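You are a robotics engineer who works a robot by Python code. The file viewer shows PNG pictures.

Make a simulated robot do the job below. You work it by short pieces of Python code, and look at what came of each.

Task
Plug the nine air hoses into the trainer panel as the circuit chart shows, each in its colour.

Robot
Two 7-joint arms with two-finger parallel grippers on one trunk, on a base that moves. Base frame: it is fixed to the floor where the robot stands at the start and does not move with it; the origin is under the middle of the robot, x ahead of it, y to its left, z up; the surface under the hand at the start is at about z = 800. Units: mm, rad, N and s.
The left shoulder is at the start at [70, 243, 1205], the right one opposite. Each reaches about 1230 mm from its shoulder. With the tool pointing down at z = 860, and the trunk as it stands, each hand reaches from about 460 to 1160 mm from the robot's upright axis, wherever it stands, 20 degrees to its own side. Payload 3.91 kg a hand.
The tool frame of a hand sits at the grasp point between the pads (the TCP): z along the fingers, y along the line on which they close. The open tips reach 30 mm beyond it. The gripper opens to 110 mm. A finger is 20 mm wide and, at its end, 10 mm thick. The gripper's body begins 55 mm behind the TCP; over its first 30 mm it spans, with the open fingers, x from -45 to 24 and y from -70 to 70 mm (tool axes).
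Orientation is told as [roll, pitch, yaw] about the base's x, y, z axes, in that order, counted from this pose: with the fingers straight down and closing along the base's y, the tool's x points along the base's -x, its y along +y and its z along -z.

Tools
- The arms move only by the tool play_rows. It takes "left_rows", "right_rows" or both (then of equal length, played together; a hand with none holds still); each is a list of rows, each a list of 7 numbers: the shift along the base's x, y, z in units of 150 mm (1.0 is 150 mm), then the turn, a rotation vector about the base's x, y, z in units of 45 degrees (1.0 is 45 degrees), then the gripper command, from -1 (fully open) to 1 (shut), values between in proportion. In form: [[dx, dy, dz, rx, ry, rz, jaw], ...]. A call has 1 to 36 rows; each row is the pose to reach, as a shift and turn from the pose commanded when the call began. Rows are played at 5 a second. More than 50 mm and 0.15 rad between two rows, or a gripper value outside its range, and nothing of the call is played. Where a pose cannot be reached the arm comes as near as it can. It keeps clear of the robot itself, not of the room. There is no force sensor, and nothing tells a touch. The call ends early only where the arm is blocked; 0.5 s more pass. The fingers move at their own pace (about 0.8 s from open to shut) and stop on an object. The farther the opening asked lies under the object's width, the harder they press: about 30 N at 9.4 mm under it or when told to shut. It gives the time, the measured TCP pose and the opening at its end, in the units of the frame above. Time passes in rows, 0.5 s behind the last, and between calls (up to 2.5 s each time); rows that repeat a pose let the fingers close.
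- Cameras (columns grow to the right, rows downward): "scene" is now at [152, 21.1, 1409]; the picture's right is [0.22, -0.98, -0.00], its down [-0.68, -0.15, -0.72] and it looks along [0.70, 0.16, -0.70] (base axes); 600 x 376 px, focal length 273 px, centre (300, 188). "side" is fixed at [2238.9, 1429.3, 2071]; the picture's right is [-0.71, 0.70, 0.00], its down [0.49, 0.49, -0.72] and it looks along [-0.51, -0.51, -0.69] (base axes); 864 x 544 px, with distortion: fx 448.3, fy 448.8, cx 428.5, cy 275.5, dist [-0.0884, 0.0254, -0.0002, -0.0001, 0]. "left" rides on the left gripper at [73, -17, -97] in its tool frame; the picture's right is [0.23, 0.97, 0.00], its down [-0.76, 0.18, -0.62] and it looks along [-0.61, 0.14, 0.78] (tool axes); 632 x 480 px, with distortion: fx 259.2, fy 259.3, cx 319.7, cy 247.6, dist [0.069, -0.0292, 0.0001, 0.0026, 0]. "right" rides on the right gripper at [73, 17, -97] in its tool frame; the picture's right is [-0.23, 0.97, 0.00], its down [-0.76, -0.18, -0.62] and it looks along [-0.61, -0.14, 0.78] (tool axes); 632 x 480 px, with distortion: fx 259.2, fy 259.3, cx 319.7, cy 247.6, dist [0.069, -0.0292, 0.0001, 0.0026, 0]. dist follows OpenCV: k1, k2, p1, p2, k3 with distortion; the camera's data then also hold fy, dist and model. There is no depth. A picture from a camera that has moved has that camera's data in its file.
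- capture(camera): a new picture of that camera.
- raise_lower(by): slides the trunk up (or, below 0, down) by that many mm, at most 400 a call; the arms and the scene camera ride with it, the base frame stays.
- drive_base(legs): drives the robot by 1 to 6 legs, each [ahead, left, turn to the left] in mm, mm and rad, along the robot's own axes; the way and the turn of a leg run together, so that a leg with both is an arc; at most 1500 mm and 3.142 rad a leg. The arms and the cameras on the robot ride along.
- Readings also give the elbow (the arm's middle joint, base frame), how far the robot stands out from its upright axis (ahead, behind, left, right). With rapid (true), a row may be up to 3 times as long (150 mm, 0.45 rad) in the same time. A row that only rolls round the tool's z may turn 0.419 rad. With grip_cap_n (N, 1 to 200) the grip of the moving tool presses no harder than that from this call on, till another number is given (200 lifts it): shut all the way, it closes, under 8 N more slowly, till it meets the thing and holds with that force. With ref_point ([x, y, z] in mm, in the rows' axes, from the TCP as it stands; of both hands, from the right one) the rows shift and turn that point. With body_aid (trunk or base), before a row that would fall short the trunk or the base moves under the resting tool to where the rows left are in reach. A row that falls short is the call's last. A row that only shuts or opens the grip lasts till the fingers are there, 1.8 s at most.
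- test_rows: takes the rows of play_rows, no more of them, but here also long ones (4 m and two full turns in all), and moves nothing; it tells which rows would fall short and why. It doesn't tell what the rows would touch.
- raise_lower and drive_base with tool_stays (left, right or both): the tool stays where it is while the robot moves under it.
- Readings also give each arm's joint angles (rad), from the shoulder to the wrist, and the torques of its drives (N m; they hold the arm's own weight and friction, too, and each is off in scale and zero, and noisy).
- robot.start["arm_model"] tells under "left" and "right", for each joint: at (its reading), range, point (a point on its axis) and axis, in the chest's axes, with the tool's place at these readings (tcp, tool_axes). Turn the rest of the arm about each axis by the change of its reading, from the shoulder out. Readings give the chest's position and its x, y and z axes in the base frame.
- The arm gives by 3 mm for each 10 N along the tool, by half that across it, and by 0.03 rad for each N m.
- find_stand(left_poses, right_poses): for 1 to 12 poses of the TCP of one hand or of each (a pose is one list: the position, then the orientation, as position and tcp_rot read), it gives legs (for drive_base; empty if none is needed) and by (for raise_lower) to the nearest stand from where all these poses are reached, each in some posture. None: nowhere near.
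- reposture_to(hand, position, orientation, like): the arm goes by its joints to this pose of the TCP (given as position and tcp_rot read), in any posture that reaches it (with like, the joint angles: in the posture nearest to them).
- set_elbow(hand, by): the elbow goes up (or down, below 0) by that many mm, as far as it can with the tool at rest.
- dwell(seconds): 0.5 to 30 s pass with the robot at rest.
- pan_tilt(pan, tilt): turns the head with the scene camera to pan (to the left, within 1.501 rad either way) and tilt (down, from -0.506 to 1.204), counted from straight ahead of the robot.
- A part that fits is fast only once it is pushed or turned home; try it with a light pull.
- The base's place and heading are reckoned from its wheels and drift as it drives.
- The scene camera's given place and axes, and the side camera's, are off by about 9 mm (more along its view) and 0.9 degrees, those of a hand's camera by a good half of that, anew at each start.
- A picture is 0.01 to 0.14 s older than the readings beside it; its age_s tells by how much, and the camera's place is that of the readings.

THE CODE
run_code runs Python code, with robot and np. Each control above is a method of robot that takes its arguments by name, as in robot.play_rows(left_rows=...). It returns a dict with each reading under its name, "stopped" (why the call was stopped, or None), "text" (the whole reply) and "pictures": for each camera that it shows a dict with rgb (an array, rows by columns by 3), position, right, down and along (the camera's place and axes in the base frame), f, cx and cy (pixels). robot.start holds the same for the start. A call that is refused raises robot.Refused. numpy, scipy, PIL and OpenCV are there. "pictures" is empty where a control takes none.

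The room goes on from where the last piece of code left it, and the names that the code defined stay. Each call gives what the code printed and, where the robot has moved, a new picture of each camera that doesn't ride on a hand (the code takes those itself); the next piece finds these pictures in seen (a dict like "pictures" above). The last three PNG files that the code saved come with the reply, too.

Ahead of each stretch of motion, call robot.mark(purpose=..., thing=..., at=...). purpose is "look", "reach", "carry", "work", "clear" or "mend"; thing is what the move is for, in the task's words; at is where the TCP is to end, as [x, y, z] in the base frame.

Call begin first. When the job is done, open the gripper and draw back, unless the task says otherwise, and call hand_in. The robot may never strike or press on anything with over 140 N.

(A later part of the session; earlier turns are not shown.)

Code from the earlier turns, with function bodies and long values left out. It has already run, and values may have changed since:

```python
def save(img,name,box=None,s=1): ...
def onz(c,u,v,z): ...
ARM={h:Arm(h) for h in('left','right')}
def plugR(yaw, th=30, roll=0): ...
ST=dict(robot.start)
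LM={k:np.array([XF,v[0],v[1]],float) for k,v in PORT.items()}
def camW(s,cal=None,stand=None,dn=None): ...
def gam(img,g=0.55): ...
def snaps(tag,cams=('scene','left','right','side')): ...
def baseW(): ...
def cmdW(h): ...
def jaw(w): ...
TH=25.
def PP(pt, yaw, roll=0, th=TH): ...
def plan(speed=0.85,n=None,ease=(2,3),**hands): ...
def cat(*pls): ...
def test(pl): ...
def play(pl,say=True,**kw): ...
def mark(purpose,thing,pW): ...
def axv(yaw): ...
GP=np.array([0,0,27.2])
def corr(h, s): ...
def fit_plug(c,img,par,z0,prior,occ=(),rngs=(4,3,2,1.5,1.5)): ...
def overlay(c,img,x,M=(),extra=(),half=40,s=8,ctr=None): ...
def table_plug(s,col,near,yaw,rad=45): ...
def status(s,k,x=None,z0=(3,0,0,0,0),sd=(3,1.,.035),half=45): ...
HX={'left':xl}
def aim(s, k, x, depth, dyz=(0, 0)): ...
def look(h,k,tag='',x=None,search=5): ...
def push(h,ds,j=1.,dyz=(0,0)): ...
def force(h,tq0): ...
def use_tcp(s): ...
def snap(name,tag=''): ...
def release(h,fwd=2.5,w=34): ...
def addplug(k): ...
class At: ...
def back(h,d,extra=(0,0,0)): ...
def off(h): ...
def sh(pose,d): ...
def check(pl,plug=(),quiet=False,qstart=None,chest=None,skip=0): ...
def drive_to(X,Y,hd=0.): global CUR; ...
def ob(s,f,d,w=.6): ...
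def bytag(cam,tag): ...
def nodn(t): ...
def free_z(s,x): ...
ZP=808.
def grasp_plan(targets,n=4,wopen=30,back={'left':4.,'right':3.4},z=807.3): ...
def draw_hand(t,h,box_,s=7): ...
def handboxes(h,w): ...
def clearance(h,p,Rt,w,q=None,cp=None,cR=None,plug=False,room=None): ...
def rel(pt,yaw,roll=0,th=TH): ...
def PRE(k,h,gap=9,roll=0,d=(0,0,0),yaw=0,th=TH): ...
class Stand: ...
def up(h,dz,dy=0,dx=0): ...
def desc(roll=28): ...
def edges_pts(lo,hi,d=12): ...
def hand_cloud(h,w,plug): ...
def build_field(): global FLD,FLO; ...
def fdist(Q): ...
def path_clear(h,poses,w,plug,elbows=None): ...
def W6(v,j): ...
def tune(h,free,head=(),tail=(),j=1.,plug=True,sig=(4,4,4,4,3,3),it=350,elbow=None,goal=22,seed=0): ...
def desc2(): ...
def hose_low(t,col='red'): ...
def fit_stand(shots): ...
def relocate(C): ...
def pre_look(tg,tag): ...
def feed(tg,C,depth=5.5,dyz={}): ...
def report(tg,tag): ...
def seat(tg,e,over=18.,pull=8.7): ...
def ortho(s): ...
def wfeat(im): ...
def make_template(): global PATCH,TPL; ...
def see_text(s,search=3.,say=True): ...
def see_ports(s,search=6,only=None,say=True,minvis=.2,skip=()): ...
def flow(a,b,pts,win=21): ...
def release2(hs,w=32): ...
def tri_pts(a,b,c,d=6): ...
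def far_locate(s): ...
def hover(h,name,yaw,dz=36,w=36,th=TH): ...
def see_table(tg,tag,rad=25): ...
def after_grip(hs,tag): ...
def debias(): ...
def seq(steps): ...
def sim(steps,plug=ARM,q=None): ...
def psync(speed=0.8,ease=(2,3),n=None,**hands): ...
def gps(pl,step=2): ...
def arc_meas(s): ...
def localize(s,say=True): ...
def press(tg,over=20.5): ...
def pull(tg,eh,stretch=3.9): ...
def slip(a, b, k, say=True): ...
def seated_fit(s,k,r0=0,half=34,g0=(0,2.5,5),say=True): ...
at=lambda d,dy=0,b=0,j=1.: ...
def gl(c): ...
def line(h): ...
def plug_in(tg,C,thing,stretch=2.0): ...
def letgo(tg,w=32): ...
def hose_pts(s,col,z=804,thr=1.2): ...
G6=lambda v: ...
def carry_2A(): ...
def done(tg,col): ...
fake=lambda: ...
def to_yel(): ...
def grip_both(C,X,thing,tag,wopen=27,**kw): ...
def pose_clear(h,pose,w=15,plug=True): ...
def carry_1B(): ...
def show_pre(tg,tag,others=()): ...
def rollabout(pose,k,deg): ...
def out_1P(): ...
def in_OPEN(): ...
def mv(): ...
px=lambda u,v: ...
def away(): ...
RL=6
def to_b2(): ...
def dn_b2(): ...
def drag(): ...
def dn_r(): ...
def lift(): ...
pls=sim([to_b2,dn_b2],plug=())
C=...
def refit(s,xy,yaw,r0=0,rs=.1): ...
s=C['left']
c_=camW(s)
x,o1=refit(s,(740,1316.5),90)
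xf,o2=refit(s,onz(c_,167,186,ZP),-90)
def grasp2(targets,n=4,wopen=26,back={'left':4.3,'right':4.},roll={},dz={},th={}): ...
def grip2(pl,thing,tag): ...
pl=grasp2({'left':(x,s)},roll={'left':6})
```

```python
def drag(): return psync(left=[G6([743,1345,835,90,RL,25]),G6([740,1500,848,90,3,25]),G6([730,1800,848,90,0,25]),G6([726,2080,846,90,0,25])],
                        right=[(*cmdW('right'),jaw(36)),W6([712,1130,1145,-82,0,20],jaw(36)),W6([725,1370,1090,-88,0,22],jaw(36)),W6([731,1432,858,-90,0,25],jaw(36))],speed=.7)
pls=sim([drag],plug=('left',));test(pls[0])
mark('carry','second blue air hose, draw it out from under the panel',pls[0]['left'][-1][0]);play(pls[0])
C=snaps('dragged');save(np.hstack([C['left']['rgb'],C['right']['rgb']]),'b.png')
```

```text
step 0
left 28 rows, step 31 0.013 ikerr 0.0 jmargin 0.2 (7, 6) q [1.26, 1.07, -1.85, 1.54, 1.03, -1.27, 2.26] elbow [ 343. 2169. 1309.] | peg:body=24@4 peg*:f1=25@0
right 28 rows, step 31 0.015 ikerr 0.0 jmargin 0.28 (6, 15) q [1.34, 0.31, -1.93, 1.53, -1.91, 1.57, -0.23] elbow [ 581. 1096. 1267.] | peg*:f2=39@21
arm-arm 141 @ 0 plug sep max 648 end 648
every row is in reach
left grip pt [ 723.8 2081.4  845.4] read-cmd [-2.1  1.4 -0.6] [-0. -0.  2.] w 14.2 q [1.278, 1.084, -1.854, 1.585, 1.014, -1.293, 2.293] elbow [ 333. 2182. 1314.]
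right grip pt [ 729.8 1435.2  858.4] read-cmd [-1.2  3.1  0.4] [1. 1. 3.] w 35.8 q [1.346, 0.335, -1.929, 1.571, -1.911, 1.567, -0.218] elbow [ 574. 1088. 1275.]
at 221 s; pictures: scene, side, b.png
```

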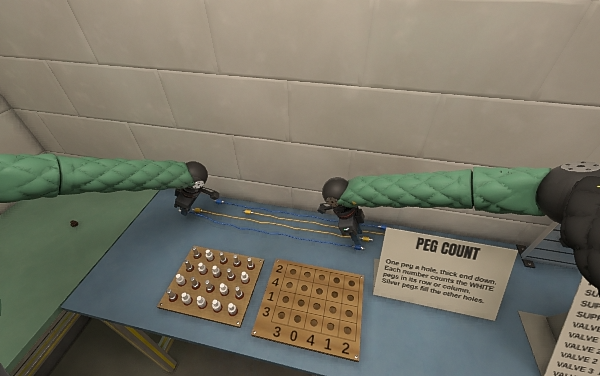

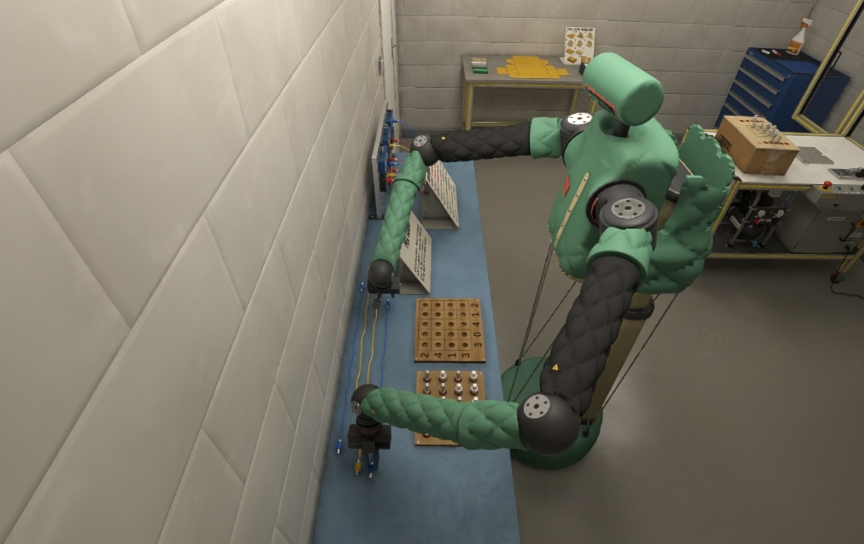

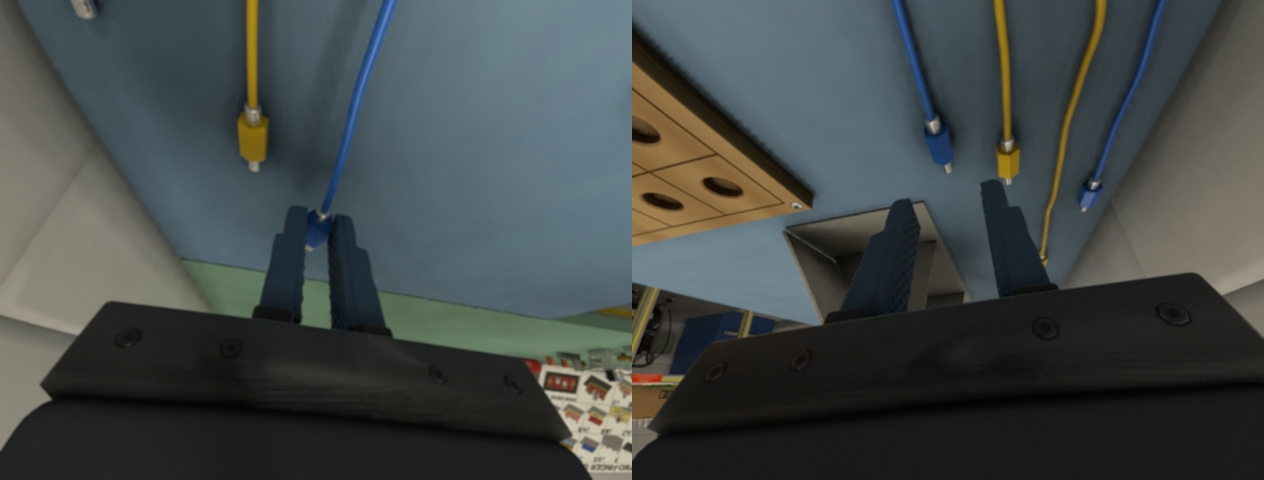

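```python
s=C['right'];c_=camW(s)
x,o1=table_plug(s,'blu',(731,1428),-90,25)
x2,o2=table_plug(s,'yel',LM['yelBR'],-90,25)
x3,o3=table_plug(C['left'],'yel',LM['yelBL'],90,25)
print(onz(c_,1090-632,194,ZP),onz(c_,1045-632,260,ZP))
for u,v in[(1220-632,5),(1115-632,200),(1065-632,275)]: print('edge',onz(c_,u,v,801))
for u,v in[(30,5),(100,140),(180,257)]: print('edge',onz(camW(C['left']),u,v,801))
save(np.hstack([o1,o2,o3]),'a.png',None,.8)
```

```text
right blu plug at [ 727.7 1431.3  808. ] yaw -91.0 roll -2 n 62 rms 0.37
right yel plug at [ 769.7 1404.4  808. ] yaw -89.9 roll 4 n 62 rms 0.49
left yel plug at [ 768.1 2065.7  808. ] yaw 90.9 roll -20 n 51 rms 0.49
[ 838.8 1340.8  808. ] [ 817.1 1200.3  808. ]
edge [ 865.4 1462.6  801. ]
edge [ 870.3 1311.   801. ]
edge [ 862.  1097.6  801. ]
edge [ 858.3 2031.8  801. ]
edge [ 864. 2104.  801.]
edge [ 861.5 2285.   801. ]
at 221 s; pictures: a.png
```

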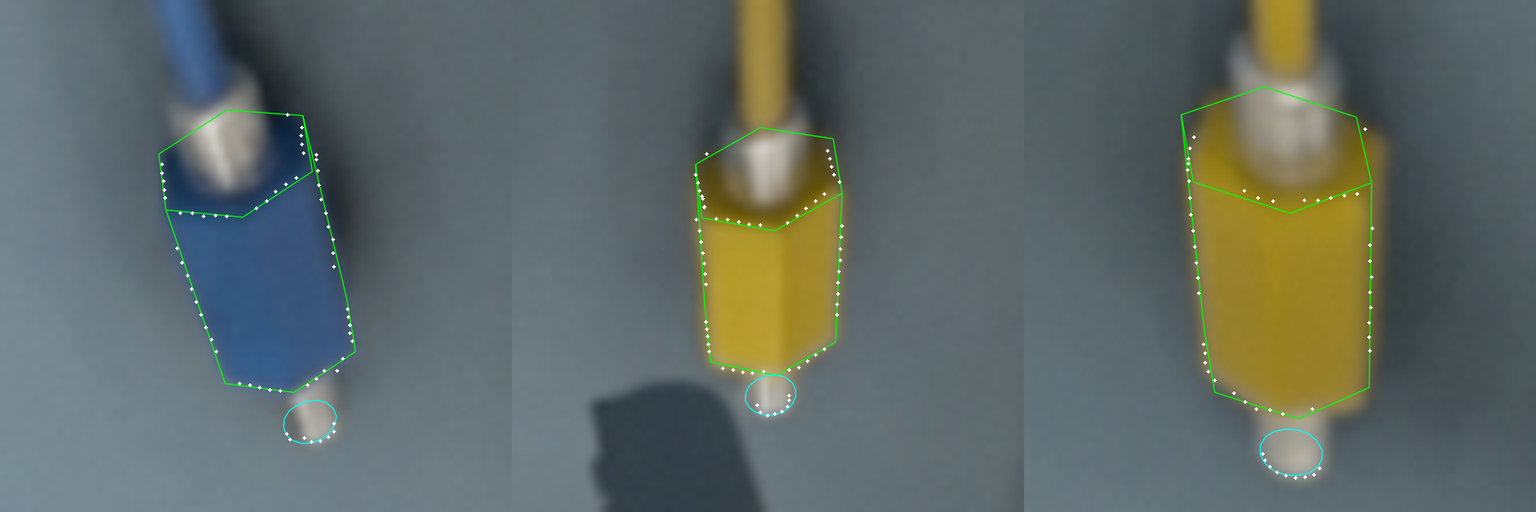

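```python
pl=grasp2({'right':(x,s)},n=5);check(pl)
grip2(pl,'second blue air hose, other plug','grip blu2R')
def lift(): return psync(left=[(*up('left',15,-12),1.),G6([735,1995,1000,88,0,22]),G6([750,1880,1190,82,0,16])],right=[(*up('right',50,2),1.),G6([735,1400,1020,-88,0,22]),G6([750,1290,1190,-82,0,16])])
pls=sim([lift]);gps(pls[0])
```

```text
right 7 rows, step 15 0.006 ikerr 0.0 jmargin 0.45 (6, 0) q [1.28, 0.3, -1.95, 1.47, -1.94, 1.52, -0.23] elbow [ 574. 1113. 1242.] | peg:fore=43@4 peg*:f2=51@4
arm-arm 336 @ 0 plug sep max 649 end 649
{'right': 14.6}
right held: centre [2.82, -0.48, 1.2] yaw,pitch [ 0.  -0.4] tip [25.82, -0.46, 1.04] n 29 rms 0.53
{'left': array([ 3.7,  0.4,  0.4,  0. , -0. ,  0. ]), 'right': array([ 3.1, -0.1,  1. ,  0. , -0. ,  0. ])}
 step 0
left 15 rows, step 36 0.026 ikerr 0.0 jmargin 0.29 (6, 14) q [1.62, 1.02, -1.64, 1.87, 1.37, -1.71, 2.26] elbow [ 381. 2167. 1416.] | 
right 15 rows, step 36 0.025 ikerr 0.0 jmargin 0.31 (6, 14) q [1.69, 0.72, -1.73, 1.87, -1.66, 1.7, -0.57] elbow [ 503.  912. 1449.] | peg*:plug=44@0 peg:fore=52@0
arm-arm 288 @ 8 plug sep max 645 end 589
0 [[726, 2078, 848], [729, 1433, 819]]
2 [[726, 2061, 872], [729, 1433, 878]]
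4 [[730, 2032, 929], [731, 1420, 948]]
6 [[734, 1999, 992], [735, 1402, 1012]]
8 [[739, 1964, 1054], [738, 1377, 1074]]
10 [[744, 1927, 1115], [743, 1342, 1129]]
12 [[748, 1894, 1168], [748, 1306, 1173]]
14 [[750, 1880, 1190], [750, 1290, 1190]]
at 223 s; pictures: scene, side, held.png
```

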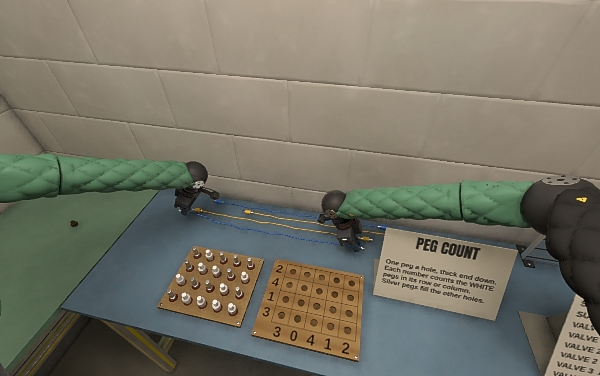

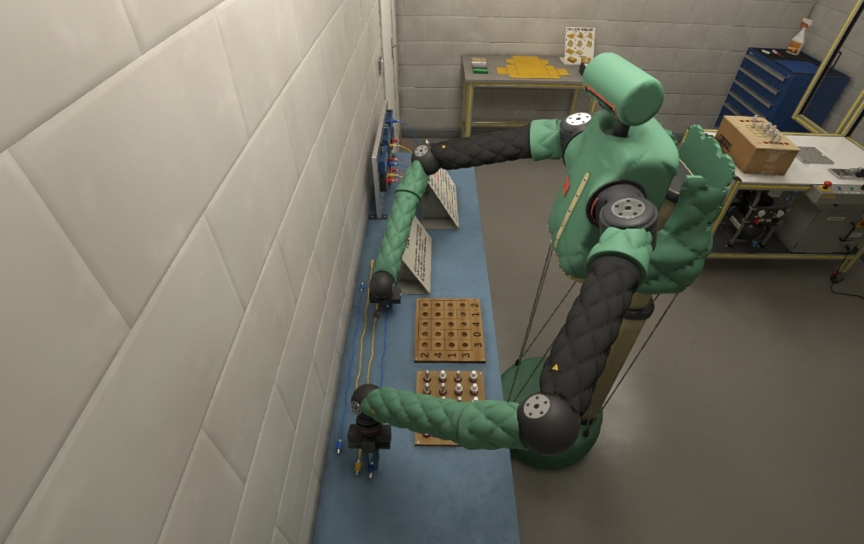

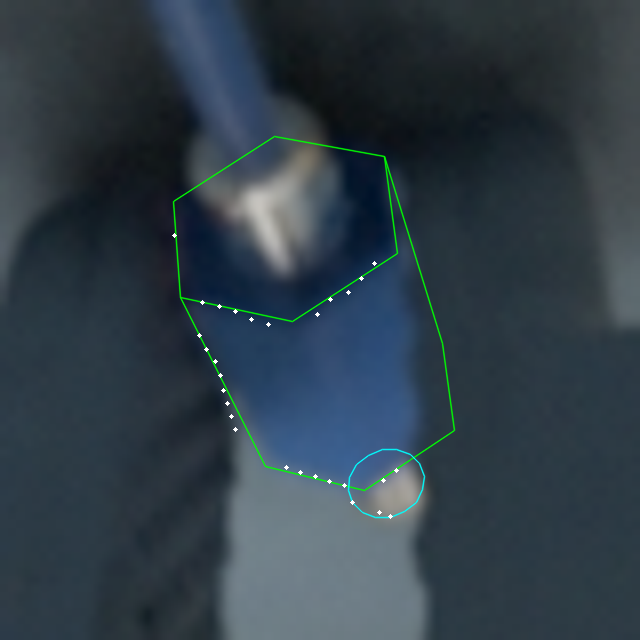

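```python
mark('carry','second blue air hose to VALVE 3 A and LIFT UP',[690,930,1190]);play(pls[0],say=False);drive_to(-60,530)
C=snaps('stand 3A');relocate(C);print(baseW(),[(cmdW(h)[0]+cmdW(h)[1]@GP).round() for h in ARM])
save(np.hstack([C['left']['rgb'],C['right']['rgb']]),'b.png')
```

```text
leg [-63.347, -948.28, 0.0]
base (array([-44.1, 518.5]), np.float64(0.038459864033328794)) stopped None
scene ports: IN(0.5,-0.0) UP(0.2,0.3) 3A(0.5,0.1) 2B(0.3,0.2) 1A(0.1,0.5)
stand: base [-42.7 524.3] 1.89 moved [ 1.4  5.8 -5.4] max res 0.3 [[0.0, 0.0, -0.2]]
left no ports
right ports: 
scene ports: IN(0.1,-0.2) UP(0.0,-0.2) 3A(0.1,-0.2) 2B(-0.0,-0.2) 1A(0.0,-0.2)
stand: base [-42.8 524.4] 1.88 moved [-0.   0.1 -0.1] max res 0.3 [[-0.0, 0.0, -0.2]]
(array([-42.8, 524.4]), np.float64(0.032878871894742256)) [array([ 694.,  953., 1190.]), array([ 713.,  365., 1189.])]
at 233 s; pictures: scene, side, b.png
```

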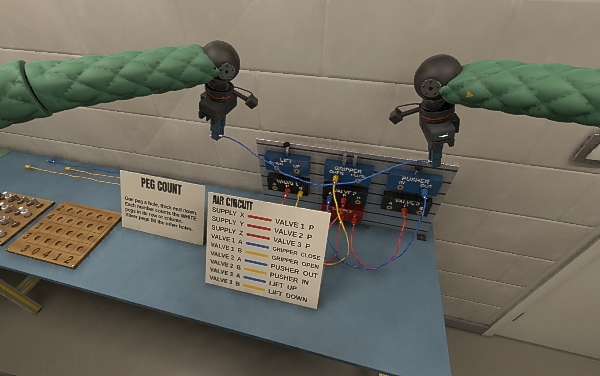

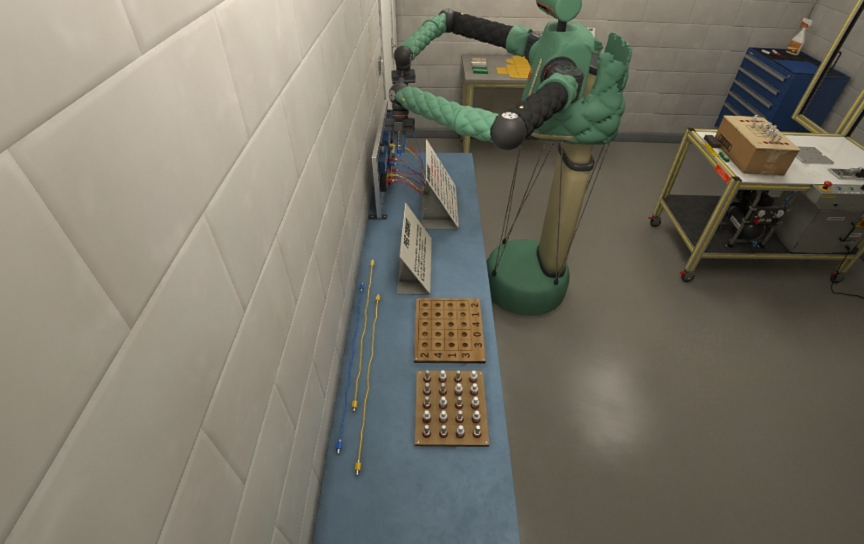

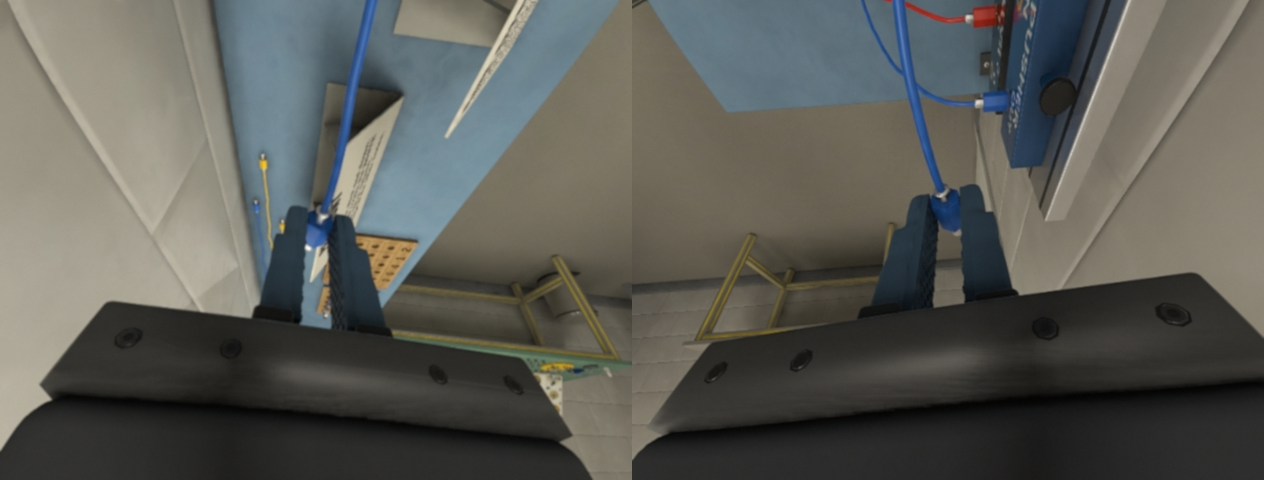

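```python
s=C['right'];os_=[]
for k,r in[('OUT',0),('3P',0)]:
    try: os_.append(seated_fit(s,k,r,g0=(-4,-2,0,2,4)))
    except Exception as ex: print(k,ex)
save(np.hstack(os_),'a.png')
def to_3A(): return psync(left=[G6([700,885,1140,66,0,20]),G6([712,805,1075,50,0,24]),G6([721,758,1046,22,0,25]),(*PRE('UP','left',9),1.)],
                              right=[G6([708,385,1110,-58,0,20]),G6([716,420,1010,-30,-3,25]),G6([724,424,958,-8,-5,25]),(*PRE('3A','right',9,-5),1.)])
pls=sim([to_3A]);test(pls[0]);gps(pls[0])
```

```text
OUT right stand 3A gap -1.45 roll 1 rear pts 8.0
3P right stand 3A gap -1.18 roll -5 rear pts 8.9
 step 0
left 19 rows, step 24 0.108 ikerr 0.0 jmargin 0.3 (6, 0) q [1.52, 0.82, -1.84, 1.95, 0.99, -1.14, 1.28] elbow [ 403. 1156. 1375.] | panel*:plug=7@18 panel:body=37@9 chart:cam=45@17
right 19 rows, step 25 0.108 ikerr 0.0 jmargin 0.3 (6, 0) q [1.52, 0.62, -2.03, 1.87, -2.26, 1.14, -1.61] elbow [ 505.   16. 1366.] | panel*:plug=7@18 plugs*:f2=24@18 plugs:body=34@18 panel:bulge=35@18
arm-arm 145 @ 10 plug sep max 580 end 330
every row is in reach
0 [[694, 947, 1186], [712, 366, 1182]]
2 [[697, 915, 1163], [709, 375, 1146]]
4 [[701, 879, 1135], [708, 387, 1103]]
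6 [[706, 844, 1106], [711, 405, 1058]]
8 [[711, 810, 1079], [715, 419, 1016]]
10 [[715, 783, 1061], [719, 422, 985]]
12 [[719, 765, 1049], [722, 424, 964]]
14 [[724, 751, 1043], [727, 424, 952]]
16 [[732, 742, 1040], [733, 424, 945]]
18 [[735, 740, 1039], [736, 423, 944]]
at 233 s; pictures: scene, side, a.png
```

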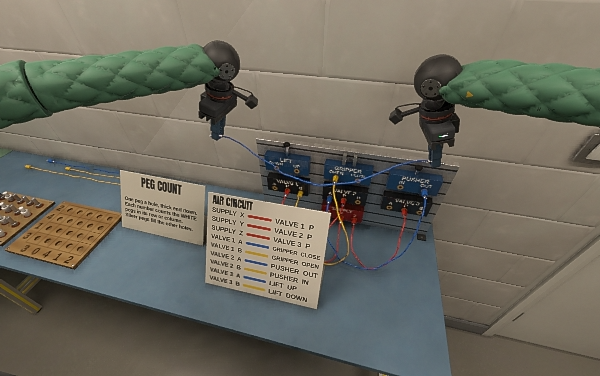

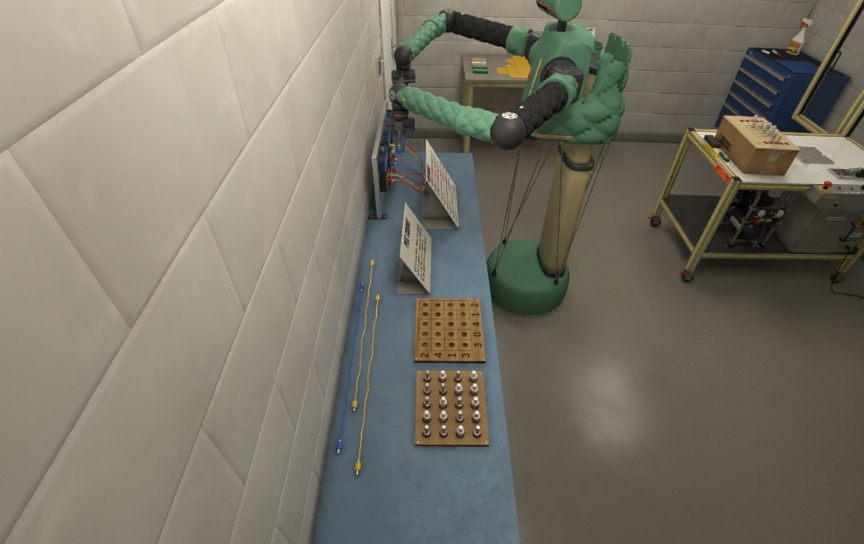

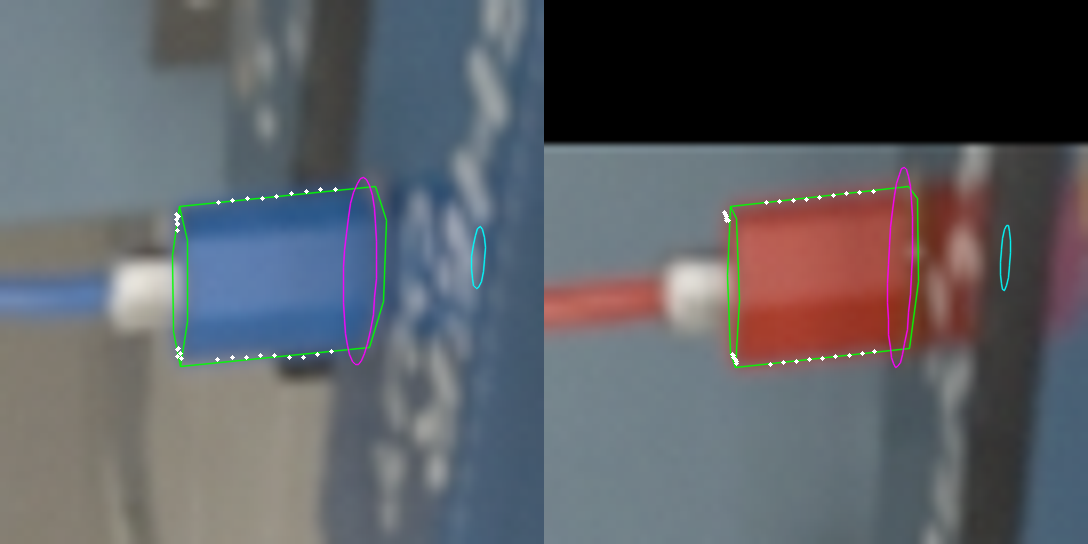

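```python
mark('carry','second blue air hose to VALVE 3 A and LIFT UP',pls[0]['right'][-1][0]);play(pls[0])
tg={'left':'UP','right':'3A'};C=show_pre(tg,'pre 3A',[('left','OPEN',0),('left','1B',22),('left','1P',18)])
```

```text
left grip pt [ 736.2  740.2 1039.6] read-cmd [0.9 0.7 0.1] [-3. -4. -1.] w 14.2 q [1.517, 0.831, -1.827, 1.974, 0.97, -1.148, 1.285] elbow [ 398. 1163. 1375.]
right grip pt [734.4 422.6 946. ] read-cmd [-1.3 -0.5  2. ] [0. 3. 2.] w 14.6 q [1.527, 0.634, -2.03, 1.894, -2.271, 1.154, -1.6] elbow [ 499.    8. 1371.]
left ports: UP(0.6,1.0;n17) DOWN(0.5,1.2;n80) 2B(1.3,1.5;n80) 1A(0.5,0.9;n80)
left letters 23 arcs {'OPEN': 26, '2P': 2, '1B': 19} dn [-0.6 -0.3 -0.7] rms 0.61 tip sd [0.09, 0.08, 0.07]
left UP tip-port [-8.54, -0.0, -0.4] axis yaw,pitch [-0.2, 0.2]
right ports: 3B(0.8,2.8;n80) 2B(1.0,2.9;n80)
right letters 9 arcs {'3A': 14, '2P': 10} dn [-0.7 -0.1 -1.5] rms 0.32 tip sd [0.09, 0.11, 0.08]
right 3A tip-port [-11.28, -0.65, 0.2] axis yaw,pitch [-0.0, -0.6]
left held: centre [4.56, 0.6, 0.69] yaw,pitch [-0.1 -0. ] tip [27.56, 0.55, 0.68] n 19 rms 0.39
   HX [3.7 0.4 0.4]
right held: centre [2.92, -0.39, 1.34] yaw,pitch [0.5 0.1] tip [25.92, -0.2, 1.38] n 20 rms 0.47
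   HX [ 3.1 -0.1  1. ]
OPEN left pre 3A gap 0.2 roll -9 rear pts 7.0
1B left pre 3A gap 0.92 roll 27 rear pts 12.0
1P left pre 3A gap 0.34 roll 11 rear pts 7.4
at 237 s; pictures: scene, side, b.png, a.png
```

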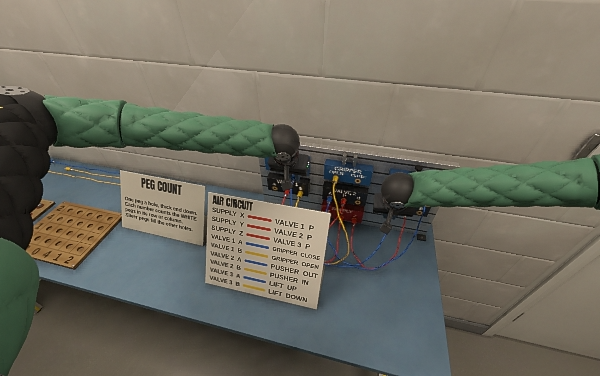

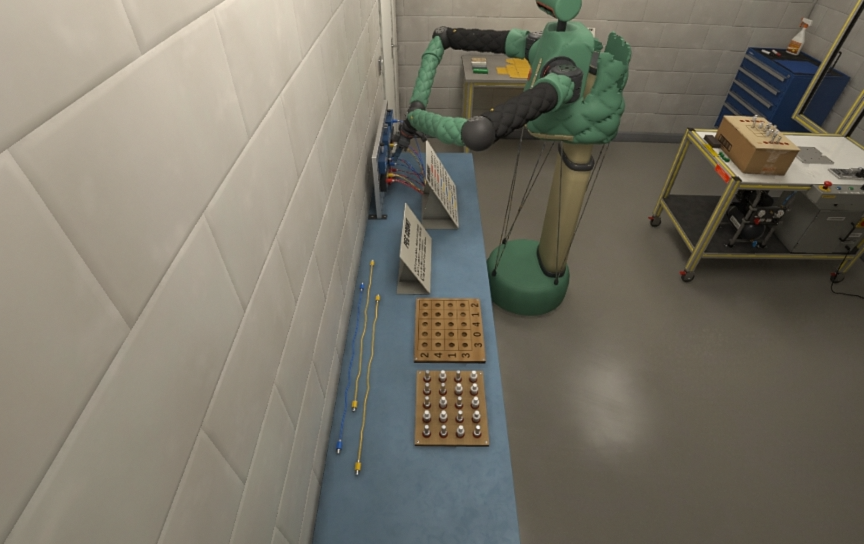

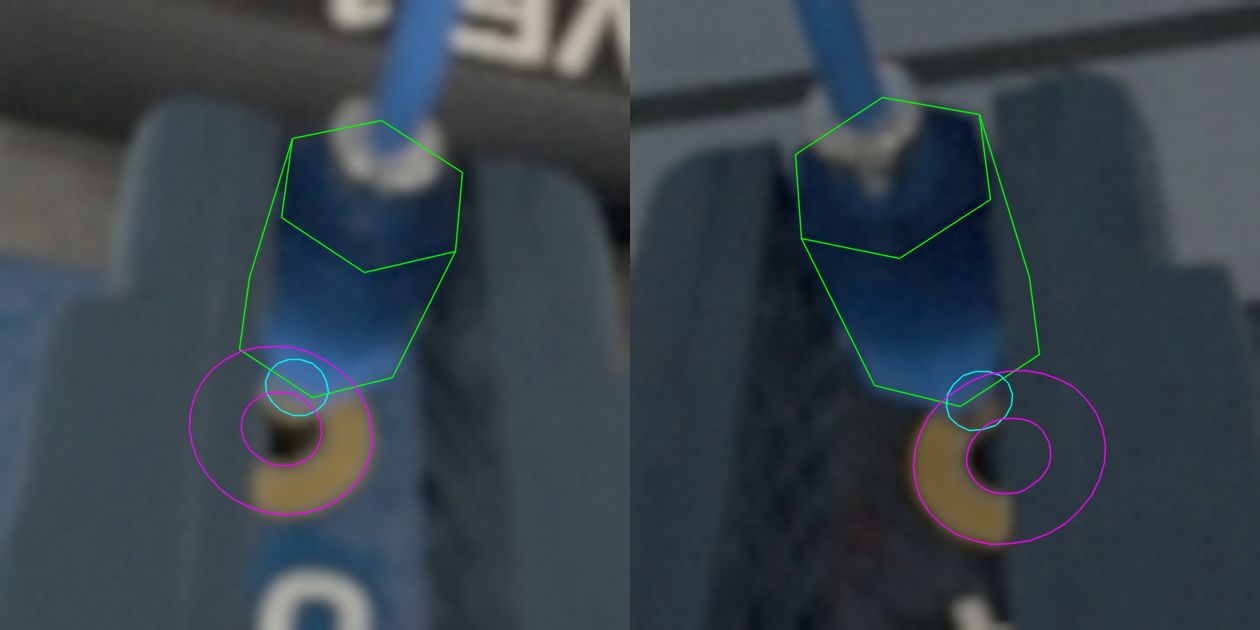

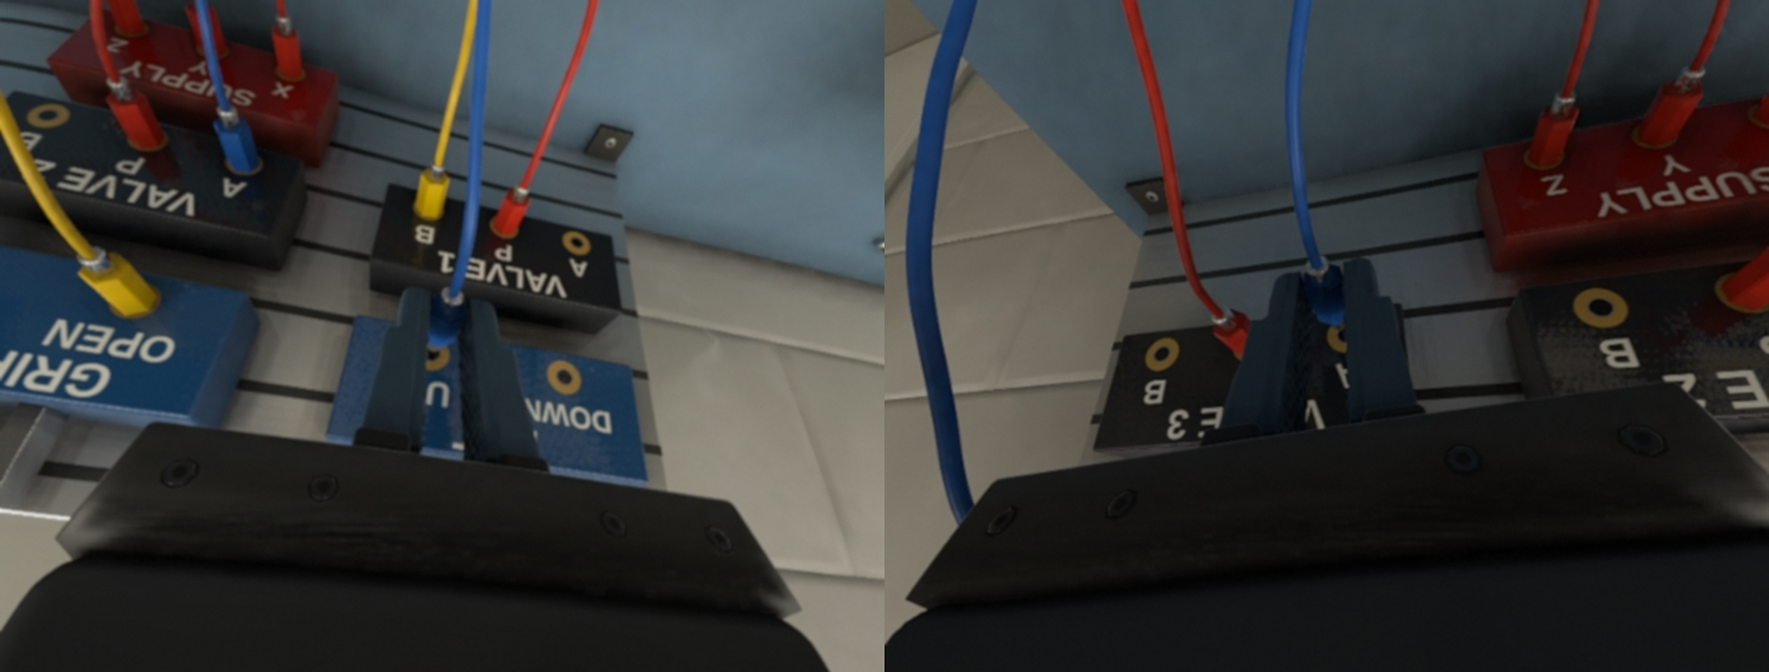

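```python
e=plug_in(tg,C,'blue air hose into VALVE 3 A and LIFT UP')
```

```text
left ports: DOWN(-0.8,0.9;n80) 2B(0.4,1.5;n80) 1A(-0.7,1.0;n80)
left letters 24 arcs {'OPEN': 33, 'UP': 10, '1B': 20} dn [-0.7  0.5 -0.3] rms 0.47 tip sd [0.08, 0.07, 0.06]
left UP tip-port [4.43, 0.07, 0.03] axis yaw,pitch [-0.0, -0.3]
   commanded depth 5.5 F [ 4.3 -0.1 -1.9] w 14.2
right ports: 3B(1.3,0.9;n80) 2B(0.6,1.3;n79)
right letters 10 arcs {'3P': 1, '3A': 11, '2P': 11} dn [-0.7 -0.5 -0.2] rms 0.3 tip sd [0.08, 0.09, 0.06]
right 3A tip-port [3.56, 0.23, 0.04] axis yaw,pitch [0.0, -0.2]
   commanded depth 5.5 F [ 4.6  0.6 -1.4] w 14.6
left ports: DOWN(0.5,1.6;n80) 2B(0.4,2.1;n72) 1A(0.3,1.1;n80)
left letters 24 arcs {'OPEN': 34, '2P': 6, '1B': 19} dn [-0.7 -0.2 -1.1] rms 0.56 tip sd [0.07, 0.06, 0.06]
left UP tip-port [11.16, -0.05, -0.34] axis yaw,pitch [-0.0, -1.4]
   commanded depth 20.5 F [23.3 -3.4 -1.1] w 14.1
right ports: 3B(2.7,0.5;n80) 2B(0.4,0.4;n80)
right letters 12 arcs {'3P': 1} dn [-1.2 -0.8  0.5] rms 0.35 tip sd [0.07, 0.08, 0.06]
right 3A tip-port [12.69, 0.23, -0.09] axis yaw,pitch [-0.1, -0.9]
   commanded depth 20.5 F [22.2  5.1 -3. ] w 14.6
left ports: DOWN(0.3,1.3;n80) 2B(1.1,2.0;n72) 1A(0.0,1.3;n80)
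left letters 23 arcs {'OPEN': 33, '2P': 6, '1B': 19, '1P': 2} dn [-0.9 -0.7 -0.5] rms 0.5 tip sd [0.08, 0.06, 0.06]
left UP tip-port [11.1, 0.02, -0.14] axis yaw,pitch [-0.1, 0.0]
   commanded depth 9.3 F [-3.7  0.5 -0.9] w 14.1
right ports: 3B(3.0,0.4;n80) 2B(0.2,0.7;n79)
right letters 12 arcs {'2P': 3, 'Y': 1} dn [-1.3 -0.5  0.5] rms 0.35 tip sd [0.07, 0.08, 0.06]
right 3A tip-port [12.68, 0.2, 0.01] axis yaw,pitch [0.0, 0.2]
   commanded depth 10.69 F [-2.4  0.6 -2.6] w 14.6
  ==> left UP home 11.16 after pull 11.1 stretch 1.8
  ==> right 3A home 12.69 after pull 12.68 stretch 1.99
at 241 s; pictures: scene, side, b.png
```

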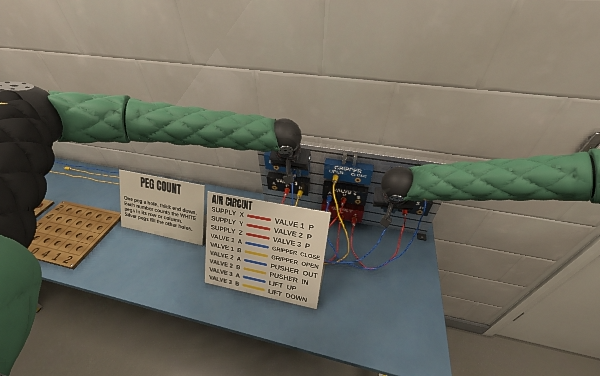

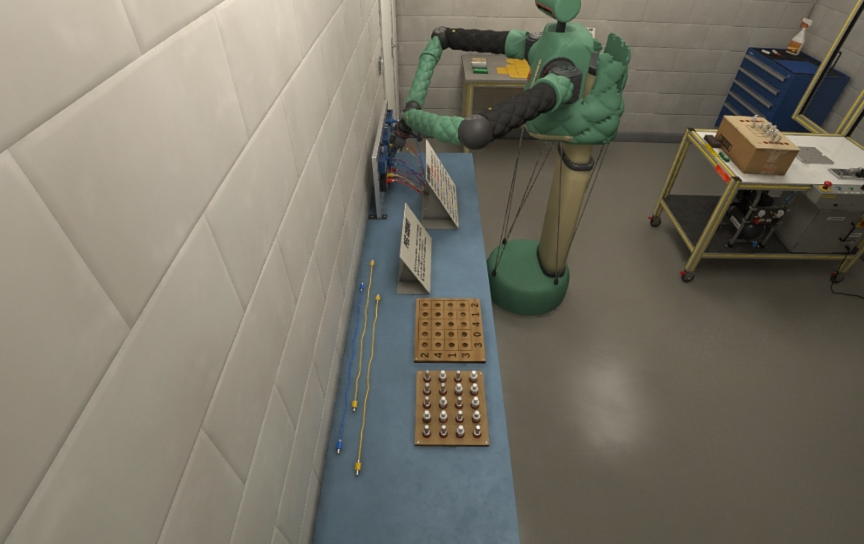

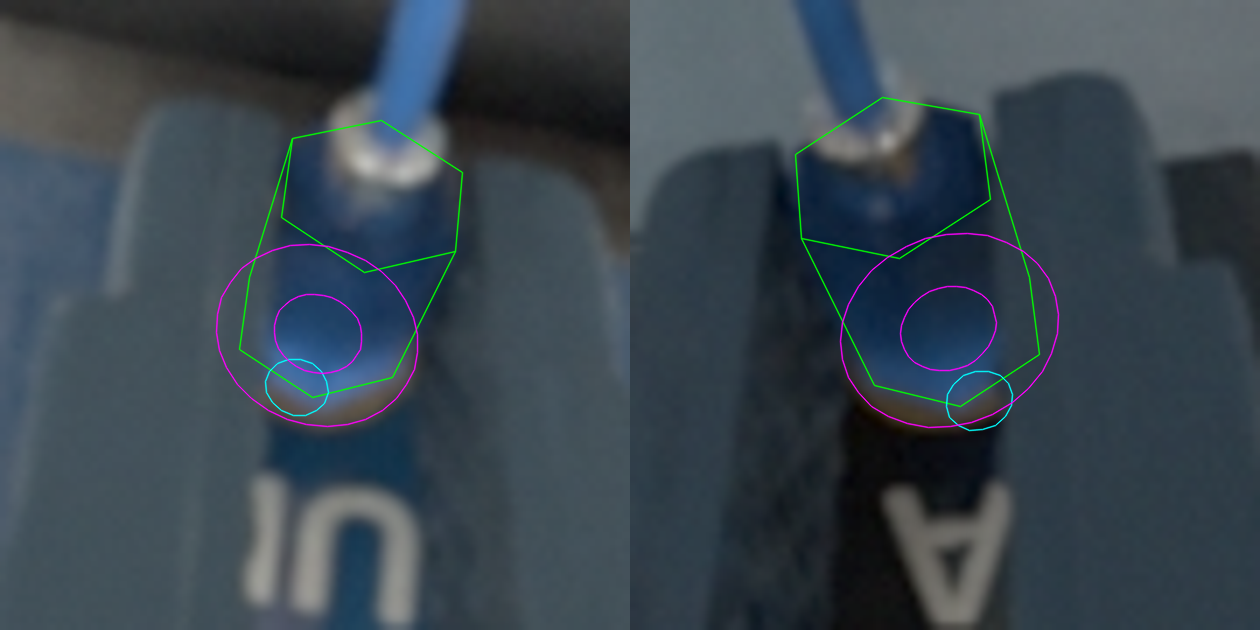

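```python
done(tg,'blu');J=jaw(28);LM['yelAR']=np.array([814,1201,808.]);LM['yelBR']=np.array([769.7,1404.4,808]);LM['yelBL']=np.array([769,2066,808.]);LM['bluFR']=np.array([838,1342,808.])
def away():
    return psync(right=[(*back('right',30),J),W6([724,426,1040,-6,-3,25],J),W6([708,405,1110,-35,0,22],J),W6([695,320,1150,-68,0,20],jaw(32)),W6([695,230,1150,-86,0,20],jaw(34))],
                 left=[(*back('left',30),J),W6([724,744,1095,10,0,24],J),W6([706,775,1130,40,0,21],J),W6([690,825,1150,70,0,18],jaw(32)),W6([680,870,1150,88,0,18],jaw(34))],ease=(1,2))
pls=sim([lambda:letgo(tg,28),away],plug=())
plz=cat(*pls);qs=check(plz,quiet=True);gR,gL=LM['yelAR'],LM['yelAL']
def to_yA(): return plan(left=[W6([785,gL[1]-4,1000,90,-5,22],jaw(32)),W6([gL[0]-4,gL[1]-4,848,90,-6,25],jaw(30))],right=[W6([790,gR[1]+4,1000,-90,7,22],jaw(32)),W6([gR[0]-6,gR[1]+4,848,-90,9,25],jaw(30))])
def dn_yA(): return plan(left=[W6([gL[0],gL[1]-4,808,90,-6,25],jaw(24))],right=[W6([gR[0],gR[1]+4,809,-90,9,25],jaw(24))])
def lift(): return psync(left=[(*up('left',50,-8,-5),1.),G6([780,1845,1010,88,-3,22]),G6([750,1825,1190,82,0,16])],right=[(*up('right',50,8,-8),1.),G6([785,1220,1010,-88,3,22]),G6([750,1235,1190,-82,0,16])])
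with Stand(plz,qs,0,1530):
    print(cmdW('left')[0],cmdW('right')[0])
    p2=sim([to_yA,dn_yA,lift],plug=());plz2=cat(*p2);qs2=check(plz2,quiet=True)
    with Stand(plz2,qs2,-60,480):
        print(cmdW('left')[0],cmdW('right')[0])
        for rl in(0,8,16): print(rl,pose_clear('left',PRE('2B','left',8,rl)),pose_clear('left',PRE('2B','left',-12,rl),28,False))
        def to_2B(): return psync(left=[G6([700,640,1165,62,0,20]),G6([712,540,1090,35,3,24]),G6([720,522,1000,12,8,25]),G6([726,525,957,3,8,25]),(*PRE('2B','left',9,8),1.)],
                              right=[G6([700,185,1160,-70,0,20]),G6([705,200,1130,-55,0,22]),G6([708,215,1110,-48,0,23]),G6([710,222,1102,-45,0,24]),G6([710,225,1100,-45,0,24])])
        p3=sim([to_2B,lambda:{'left':[(*PRE('2B','left',-12,8),jaw(28))]}])
```

```text
step 0
left 3 rows, step 6 0 ikerr 0.0 jmargin 0.61 (4, 1) q [1.53, 0.8, -1.83, 1.91, 1.02, -1.13, 1.24] elbow [ 411. 1148. 1374.] | plugs*:f1=0@0 panel*:f2=2@0 panel:bulge=19@0 chart:cam=54@1
right 3 rows, step 6 0 ikerr 0.0 jmargin 0.53 (3, 1) q [1.53, 0.6, -2.03, 1.82, -2.24, 1.12, -1.63] elbow [ 512.   22. 1366.] | panel*:f1=0@0 plugs*:f2=0@0 panel:bulge=8@0 plugs:body=31@0
arm-arm 189 @ 0 plug sep max 330 end 330
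 step 1
left 18 rows, step 24 0.107 ikerr 0.0 jmargin 0.29 (6, 17) q [1.61, 0.92, -1.7, 1.92, 1.37, -1.72, 2.5] elbow [ 366. 1191. 1408.] | plugs*:f1=9@0 panel*:f2=11@0 panel:bulge=38@0
right 18 rows, step 35 0.107 ikerr 0.0 jmargin 0.32 (6, 17) q [1.71, 0.9, -1.84, 1.94, -1.74, 1.69, -0.58] elbow [ 414. -105. 1441.] | plugs*:f2=5@0 panel*:f1=7@0 panel:bulge=18@0 plugs:body=34@0
arm-arm 133 @ 8 plug sep max 640 end 640
[ 732.8 1843.2 1175.9] [ 727.  1220.7 1175.6]
 step 0
left 11 rows, step 37 0.036 ikerr 0.0 jmargin 0.3 (6, 0) q [1.3, 0.72, -1.86, 1.56, 1.01, -1.42, 2.63] elbow [ 486. 2102. 1276.] | wall:body=22@10 wall*:g2=38@10
right 11 rows, step 37 0.035 ikerr 0.0 jmargin 0.34 (6, 0) q [1.38, 0.69, -1.98, 1.57, -2.12, 1.34, -0.44] elbow [ 501.  969. 1301.] | wall:body=19@10 wall*:g1=33@10 peg:body=55@8
arm-arm 345 @ 10 plug sep max 658 end 657
 step 1
left 4 rows, step 15 0.0 ikerr 0.0 jmargin 0.38 (7, 0) q [1.26, 0.68, -1.87, 1.49, 0.99, -1.37, 2.63] elbow [ 491. 2088. 1255.] | wall:body=18@3 wall*:g2=37@3
right 4 rows, step 15 0.0 ikerr 0.0 jmargin 0.57 (3, 3) q [1.33, 0.66, -1.99, 1.5, -2.14, 1.3, -0.44] elbow [ 506.  984. 1280.] | wall:body=13@3 wall*:g1=30@3 peg:fore=38@3
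arm-arm 345 @ 0 plug sep max 657 end 657
 step 2
left 14 rows, step 34 0.031 ikerr 0.0 jmargin 0.27 (6, 13) q [1.64, 0.88, -1.66, 1.9, 1.42, -1.73, 2.43] elbow [ 445. 2168. 1423.] | wall:body=19@0 wall*:g2=42@0
right 14 rows, step 34 0.034 ikerr 0.0 jmargin 0.34 (6, 13) q [1.74, 0.88, -1.79, 1.9, -1.68, 1.66, -0.7] elbow [ 444.  896. 1456.] | wall:body=15@0 wall*:g1=36@0 peg:fore=44@0
arm-arm 305 @ 13 plug sep max 652 end 589
[ 689.   767.6 1216.1] [ 689.   192.4 1216.1]
0 {'plug-panel': 6, 'g1-plugs': 23, 'f1-plugs': 24, 'f1-panel': 24, 'f2-panel': 24, 'body-plugs': 27, 'g1-panel': 32, 'g2-panel': 32, 'plug-plugs': 33} {'f1-panel': 5, 'f2-panel': 5, 'g1-panel': 13, 'g2-panel': 13, 'g1-plugs': 14, 'bulge-panel': 15, 'f1-plugs': 17, 'body-plugs': 24, 'body-panel': 29}
8 {'plug-panel': 6, 'f1-plugs': 24, 'f1-panel': 24, 'f2-panel': 25, 'g1-plugs': 27, 'g2-panel': 32, 'g1-panel': 32, 'plug-plugs': 33} {'f1-panel': 5, 'f2-panel': 6, 'g2-panel': 12, 'g1-panel': 12, 'bulge-panel': 15, 'f1-plugs': 16, 'g1-plugs': 18, 'body-panel': 29}
16 {'plug-panel': 6, 'f1-panel': 24, 'f2-panel': 25, 'f1-plugs': 25, 'g1-plugs': 30, 'g2-panel': 32, 'g1-panel': 32, 'plug-plugs': 33} {'f2-panel': 4, 'f1-panel': 6, 'g1-panel': 12, 'g2-panel': 13, 'bulge-panel': 15, 'f1-plugs': 16, 'g1-plugs': 23, 'body-panel': 29}
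 step 0
left 17 rows, step 35 0.105 ikerr 0.0 jmargin 0.27 (6, 0) q [1.48, 0.47, -1.96, 1.77, 0.91, -1.24, 1.5] elbow [ 509.  937. 1341.] | panel*:plug=7@16 plugs*:f1=24@16 panel:bulge=36@16 plugs:body=39@16
right 17 rows, step 8 0.063 ikerr 0.0 jmargin 0.34 (6, 0) q [1.68, 0.82, -1.9, 1.96, -2.0, 1.47, -1.15] elbow [ 409. -133. 1429.] | 
arm-arm 78 @ 12 plug sep max 578 end 340
 step 1
left 1 rows, step 21 0.0 ikerr 0.0 jmargin 0.61 (3, 0) q [1.48, 0.46, -1.95, 1.72, 0.93, -1.22, 1.46] elbow [ 512.  931. 1342.] | panel*:plug=-1@0 panel:bulge=15@0 plugs*:f1=16@0 plugs:body=36@0
arm-arm 105 @ 0 plug sep max 342 end 342
at 241 s; pictures: none, as the robot has not moved
```

```python
mark('clear','blue air hose in VALVE 3 A and LIFT UP',pls[1]['right'][-1][0]);play(plz,say=False)
Cv=snaps('after 3A')
mark('reach','second yellow air hose',[730,1843,1175]);drive_to(0,1530)
C=snaps('stand yA')
far_locate(C['scene']);print(baseW())
save(np.hstack([Cv['left']['rgb'],Cv['right']['rgb']]),'a.png');save(np.hstack([C['left']['rgb'],C['right']['rgb']]),'b.png')
```

```text
leg [59.242, 1004.688, -0.033]
base (array([  -0.2, 1564.3]), np.float64(0.0038788718947422307)) stopped None
match 0.984
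stand: base [  -3.  1559.8] -0.13 moved [-2.9 -4.4 -6.2] max res 0.2 [[-0.0, -0.0, 0.0]]
match 0.984
stand: base [  -3.  1559.9] -0.15 moved [-0.   0.1 -0.2] max res 0.0 [[-0.0, 0.0, -0.0]]
(array([  -3. , 1559.9]), np.float64(-0.0025517311075032856))
at 252 s; pictures: scene, side, a.png, b.png
```

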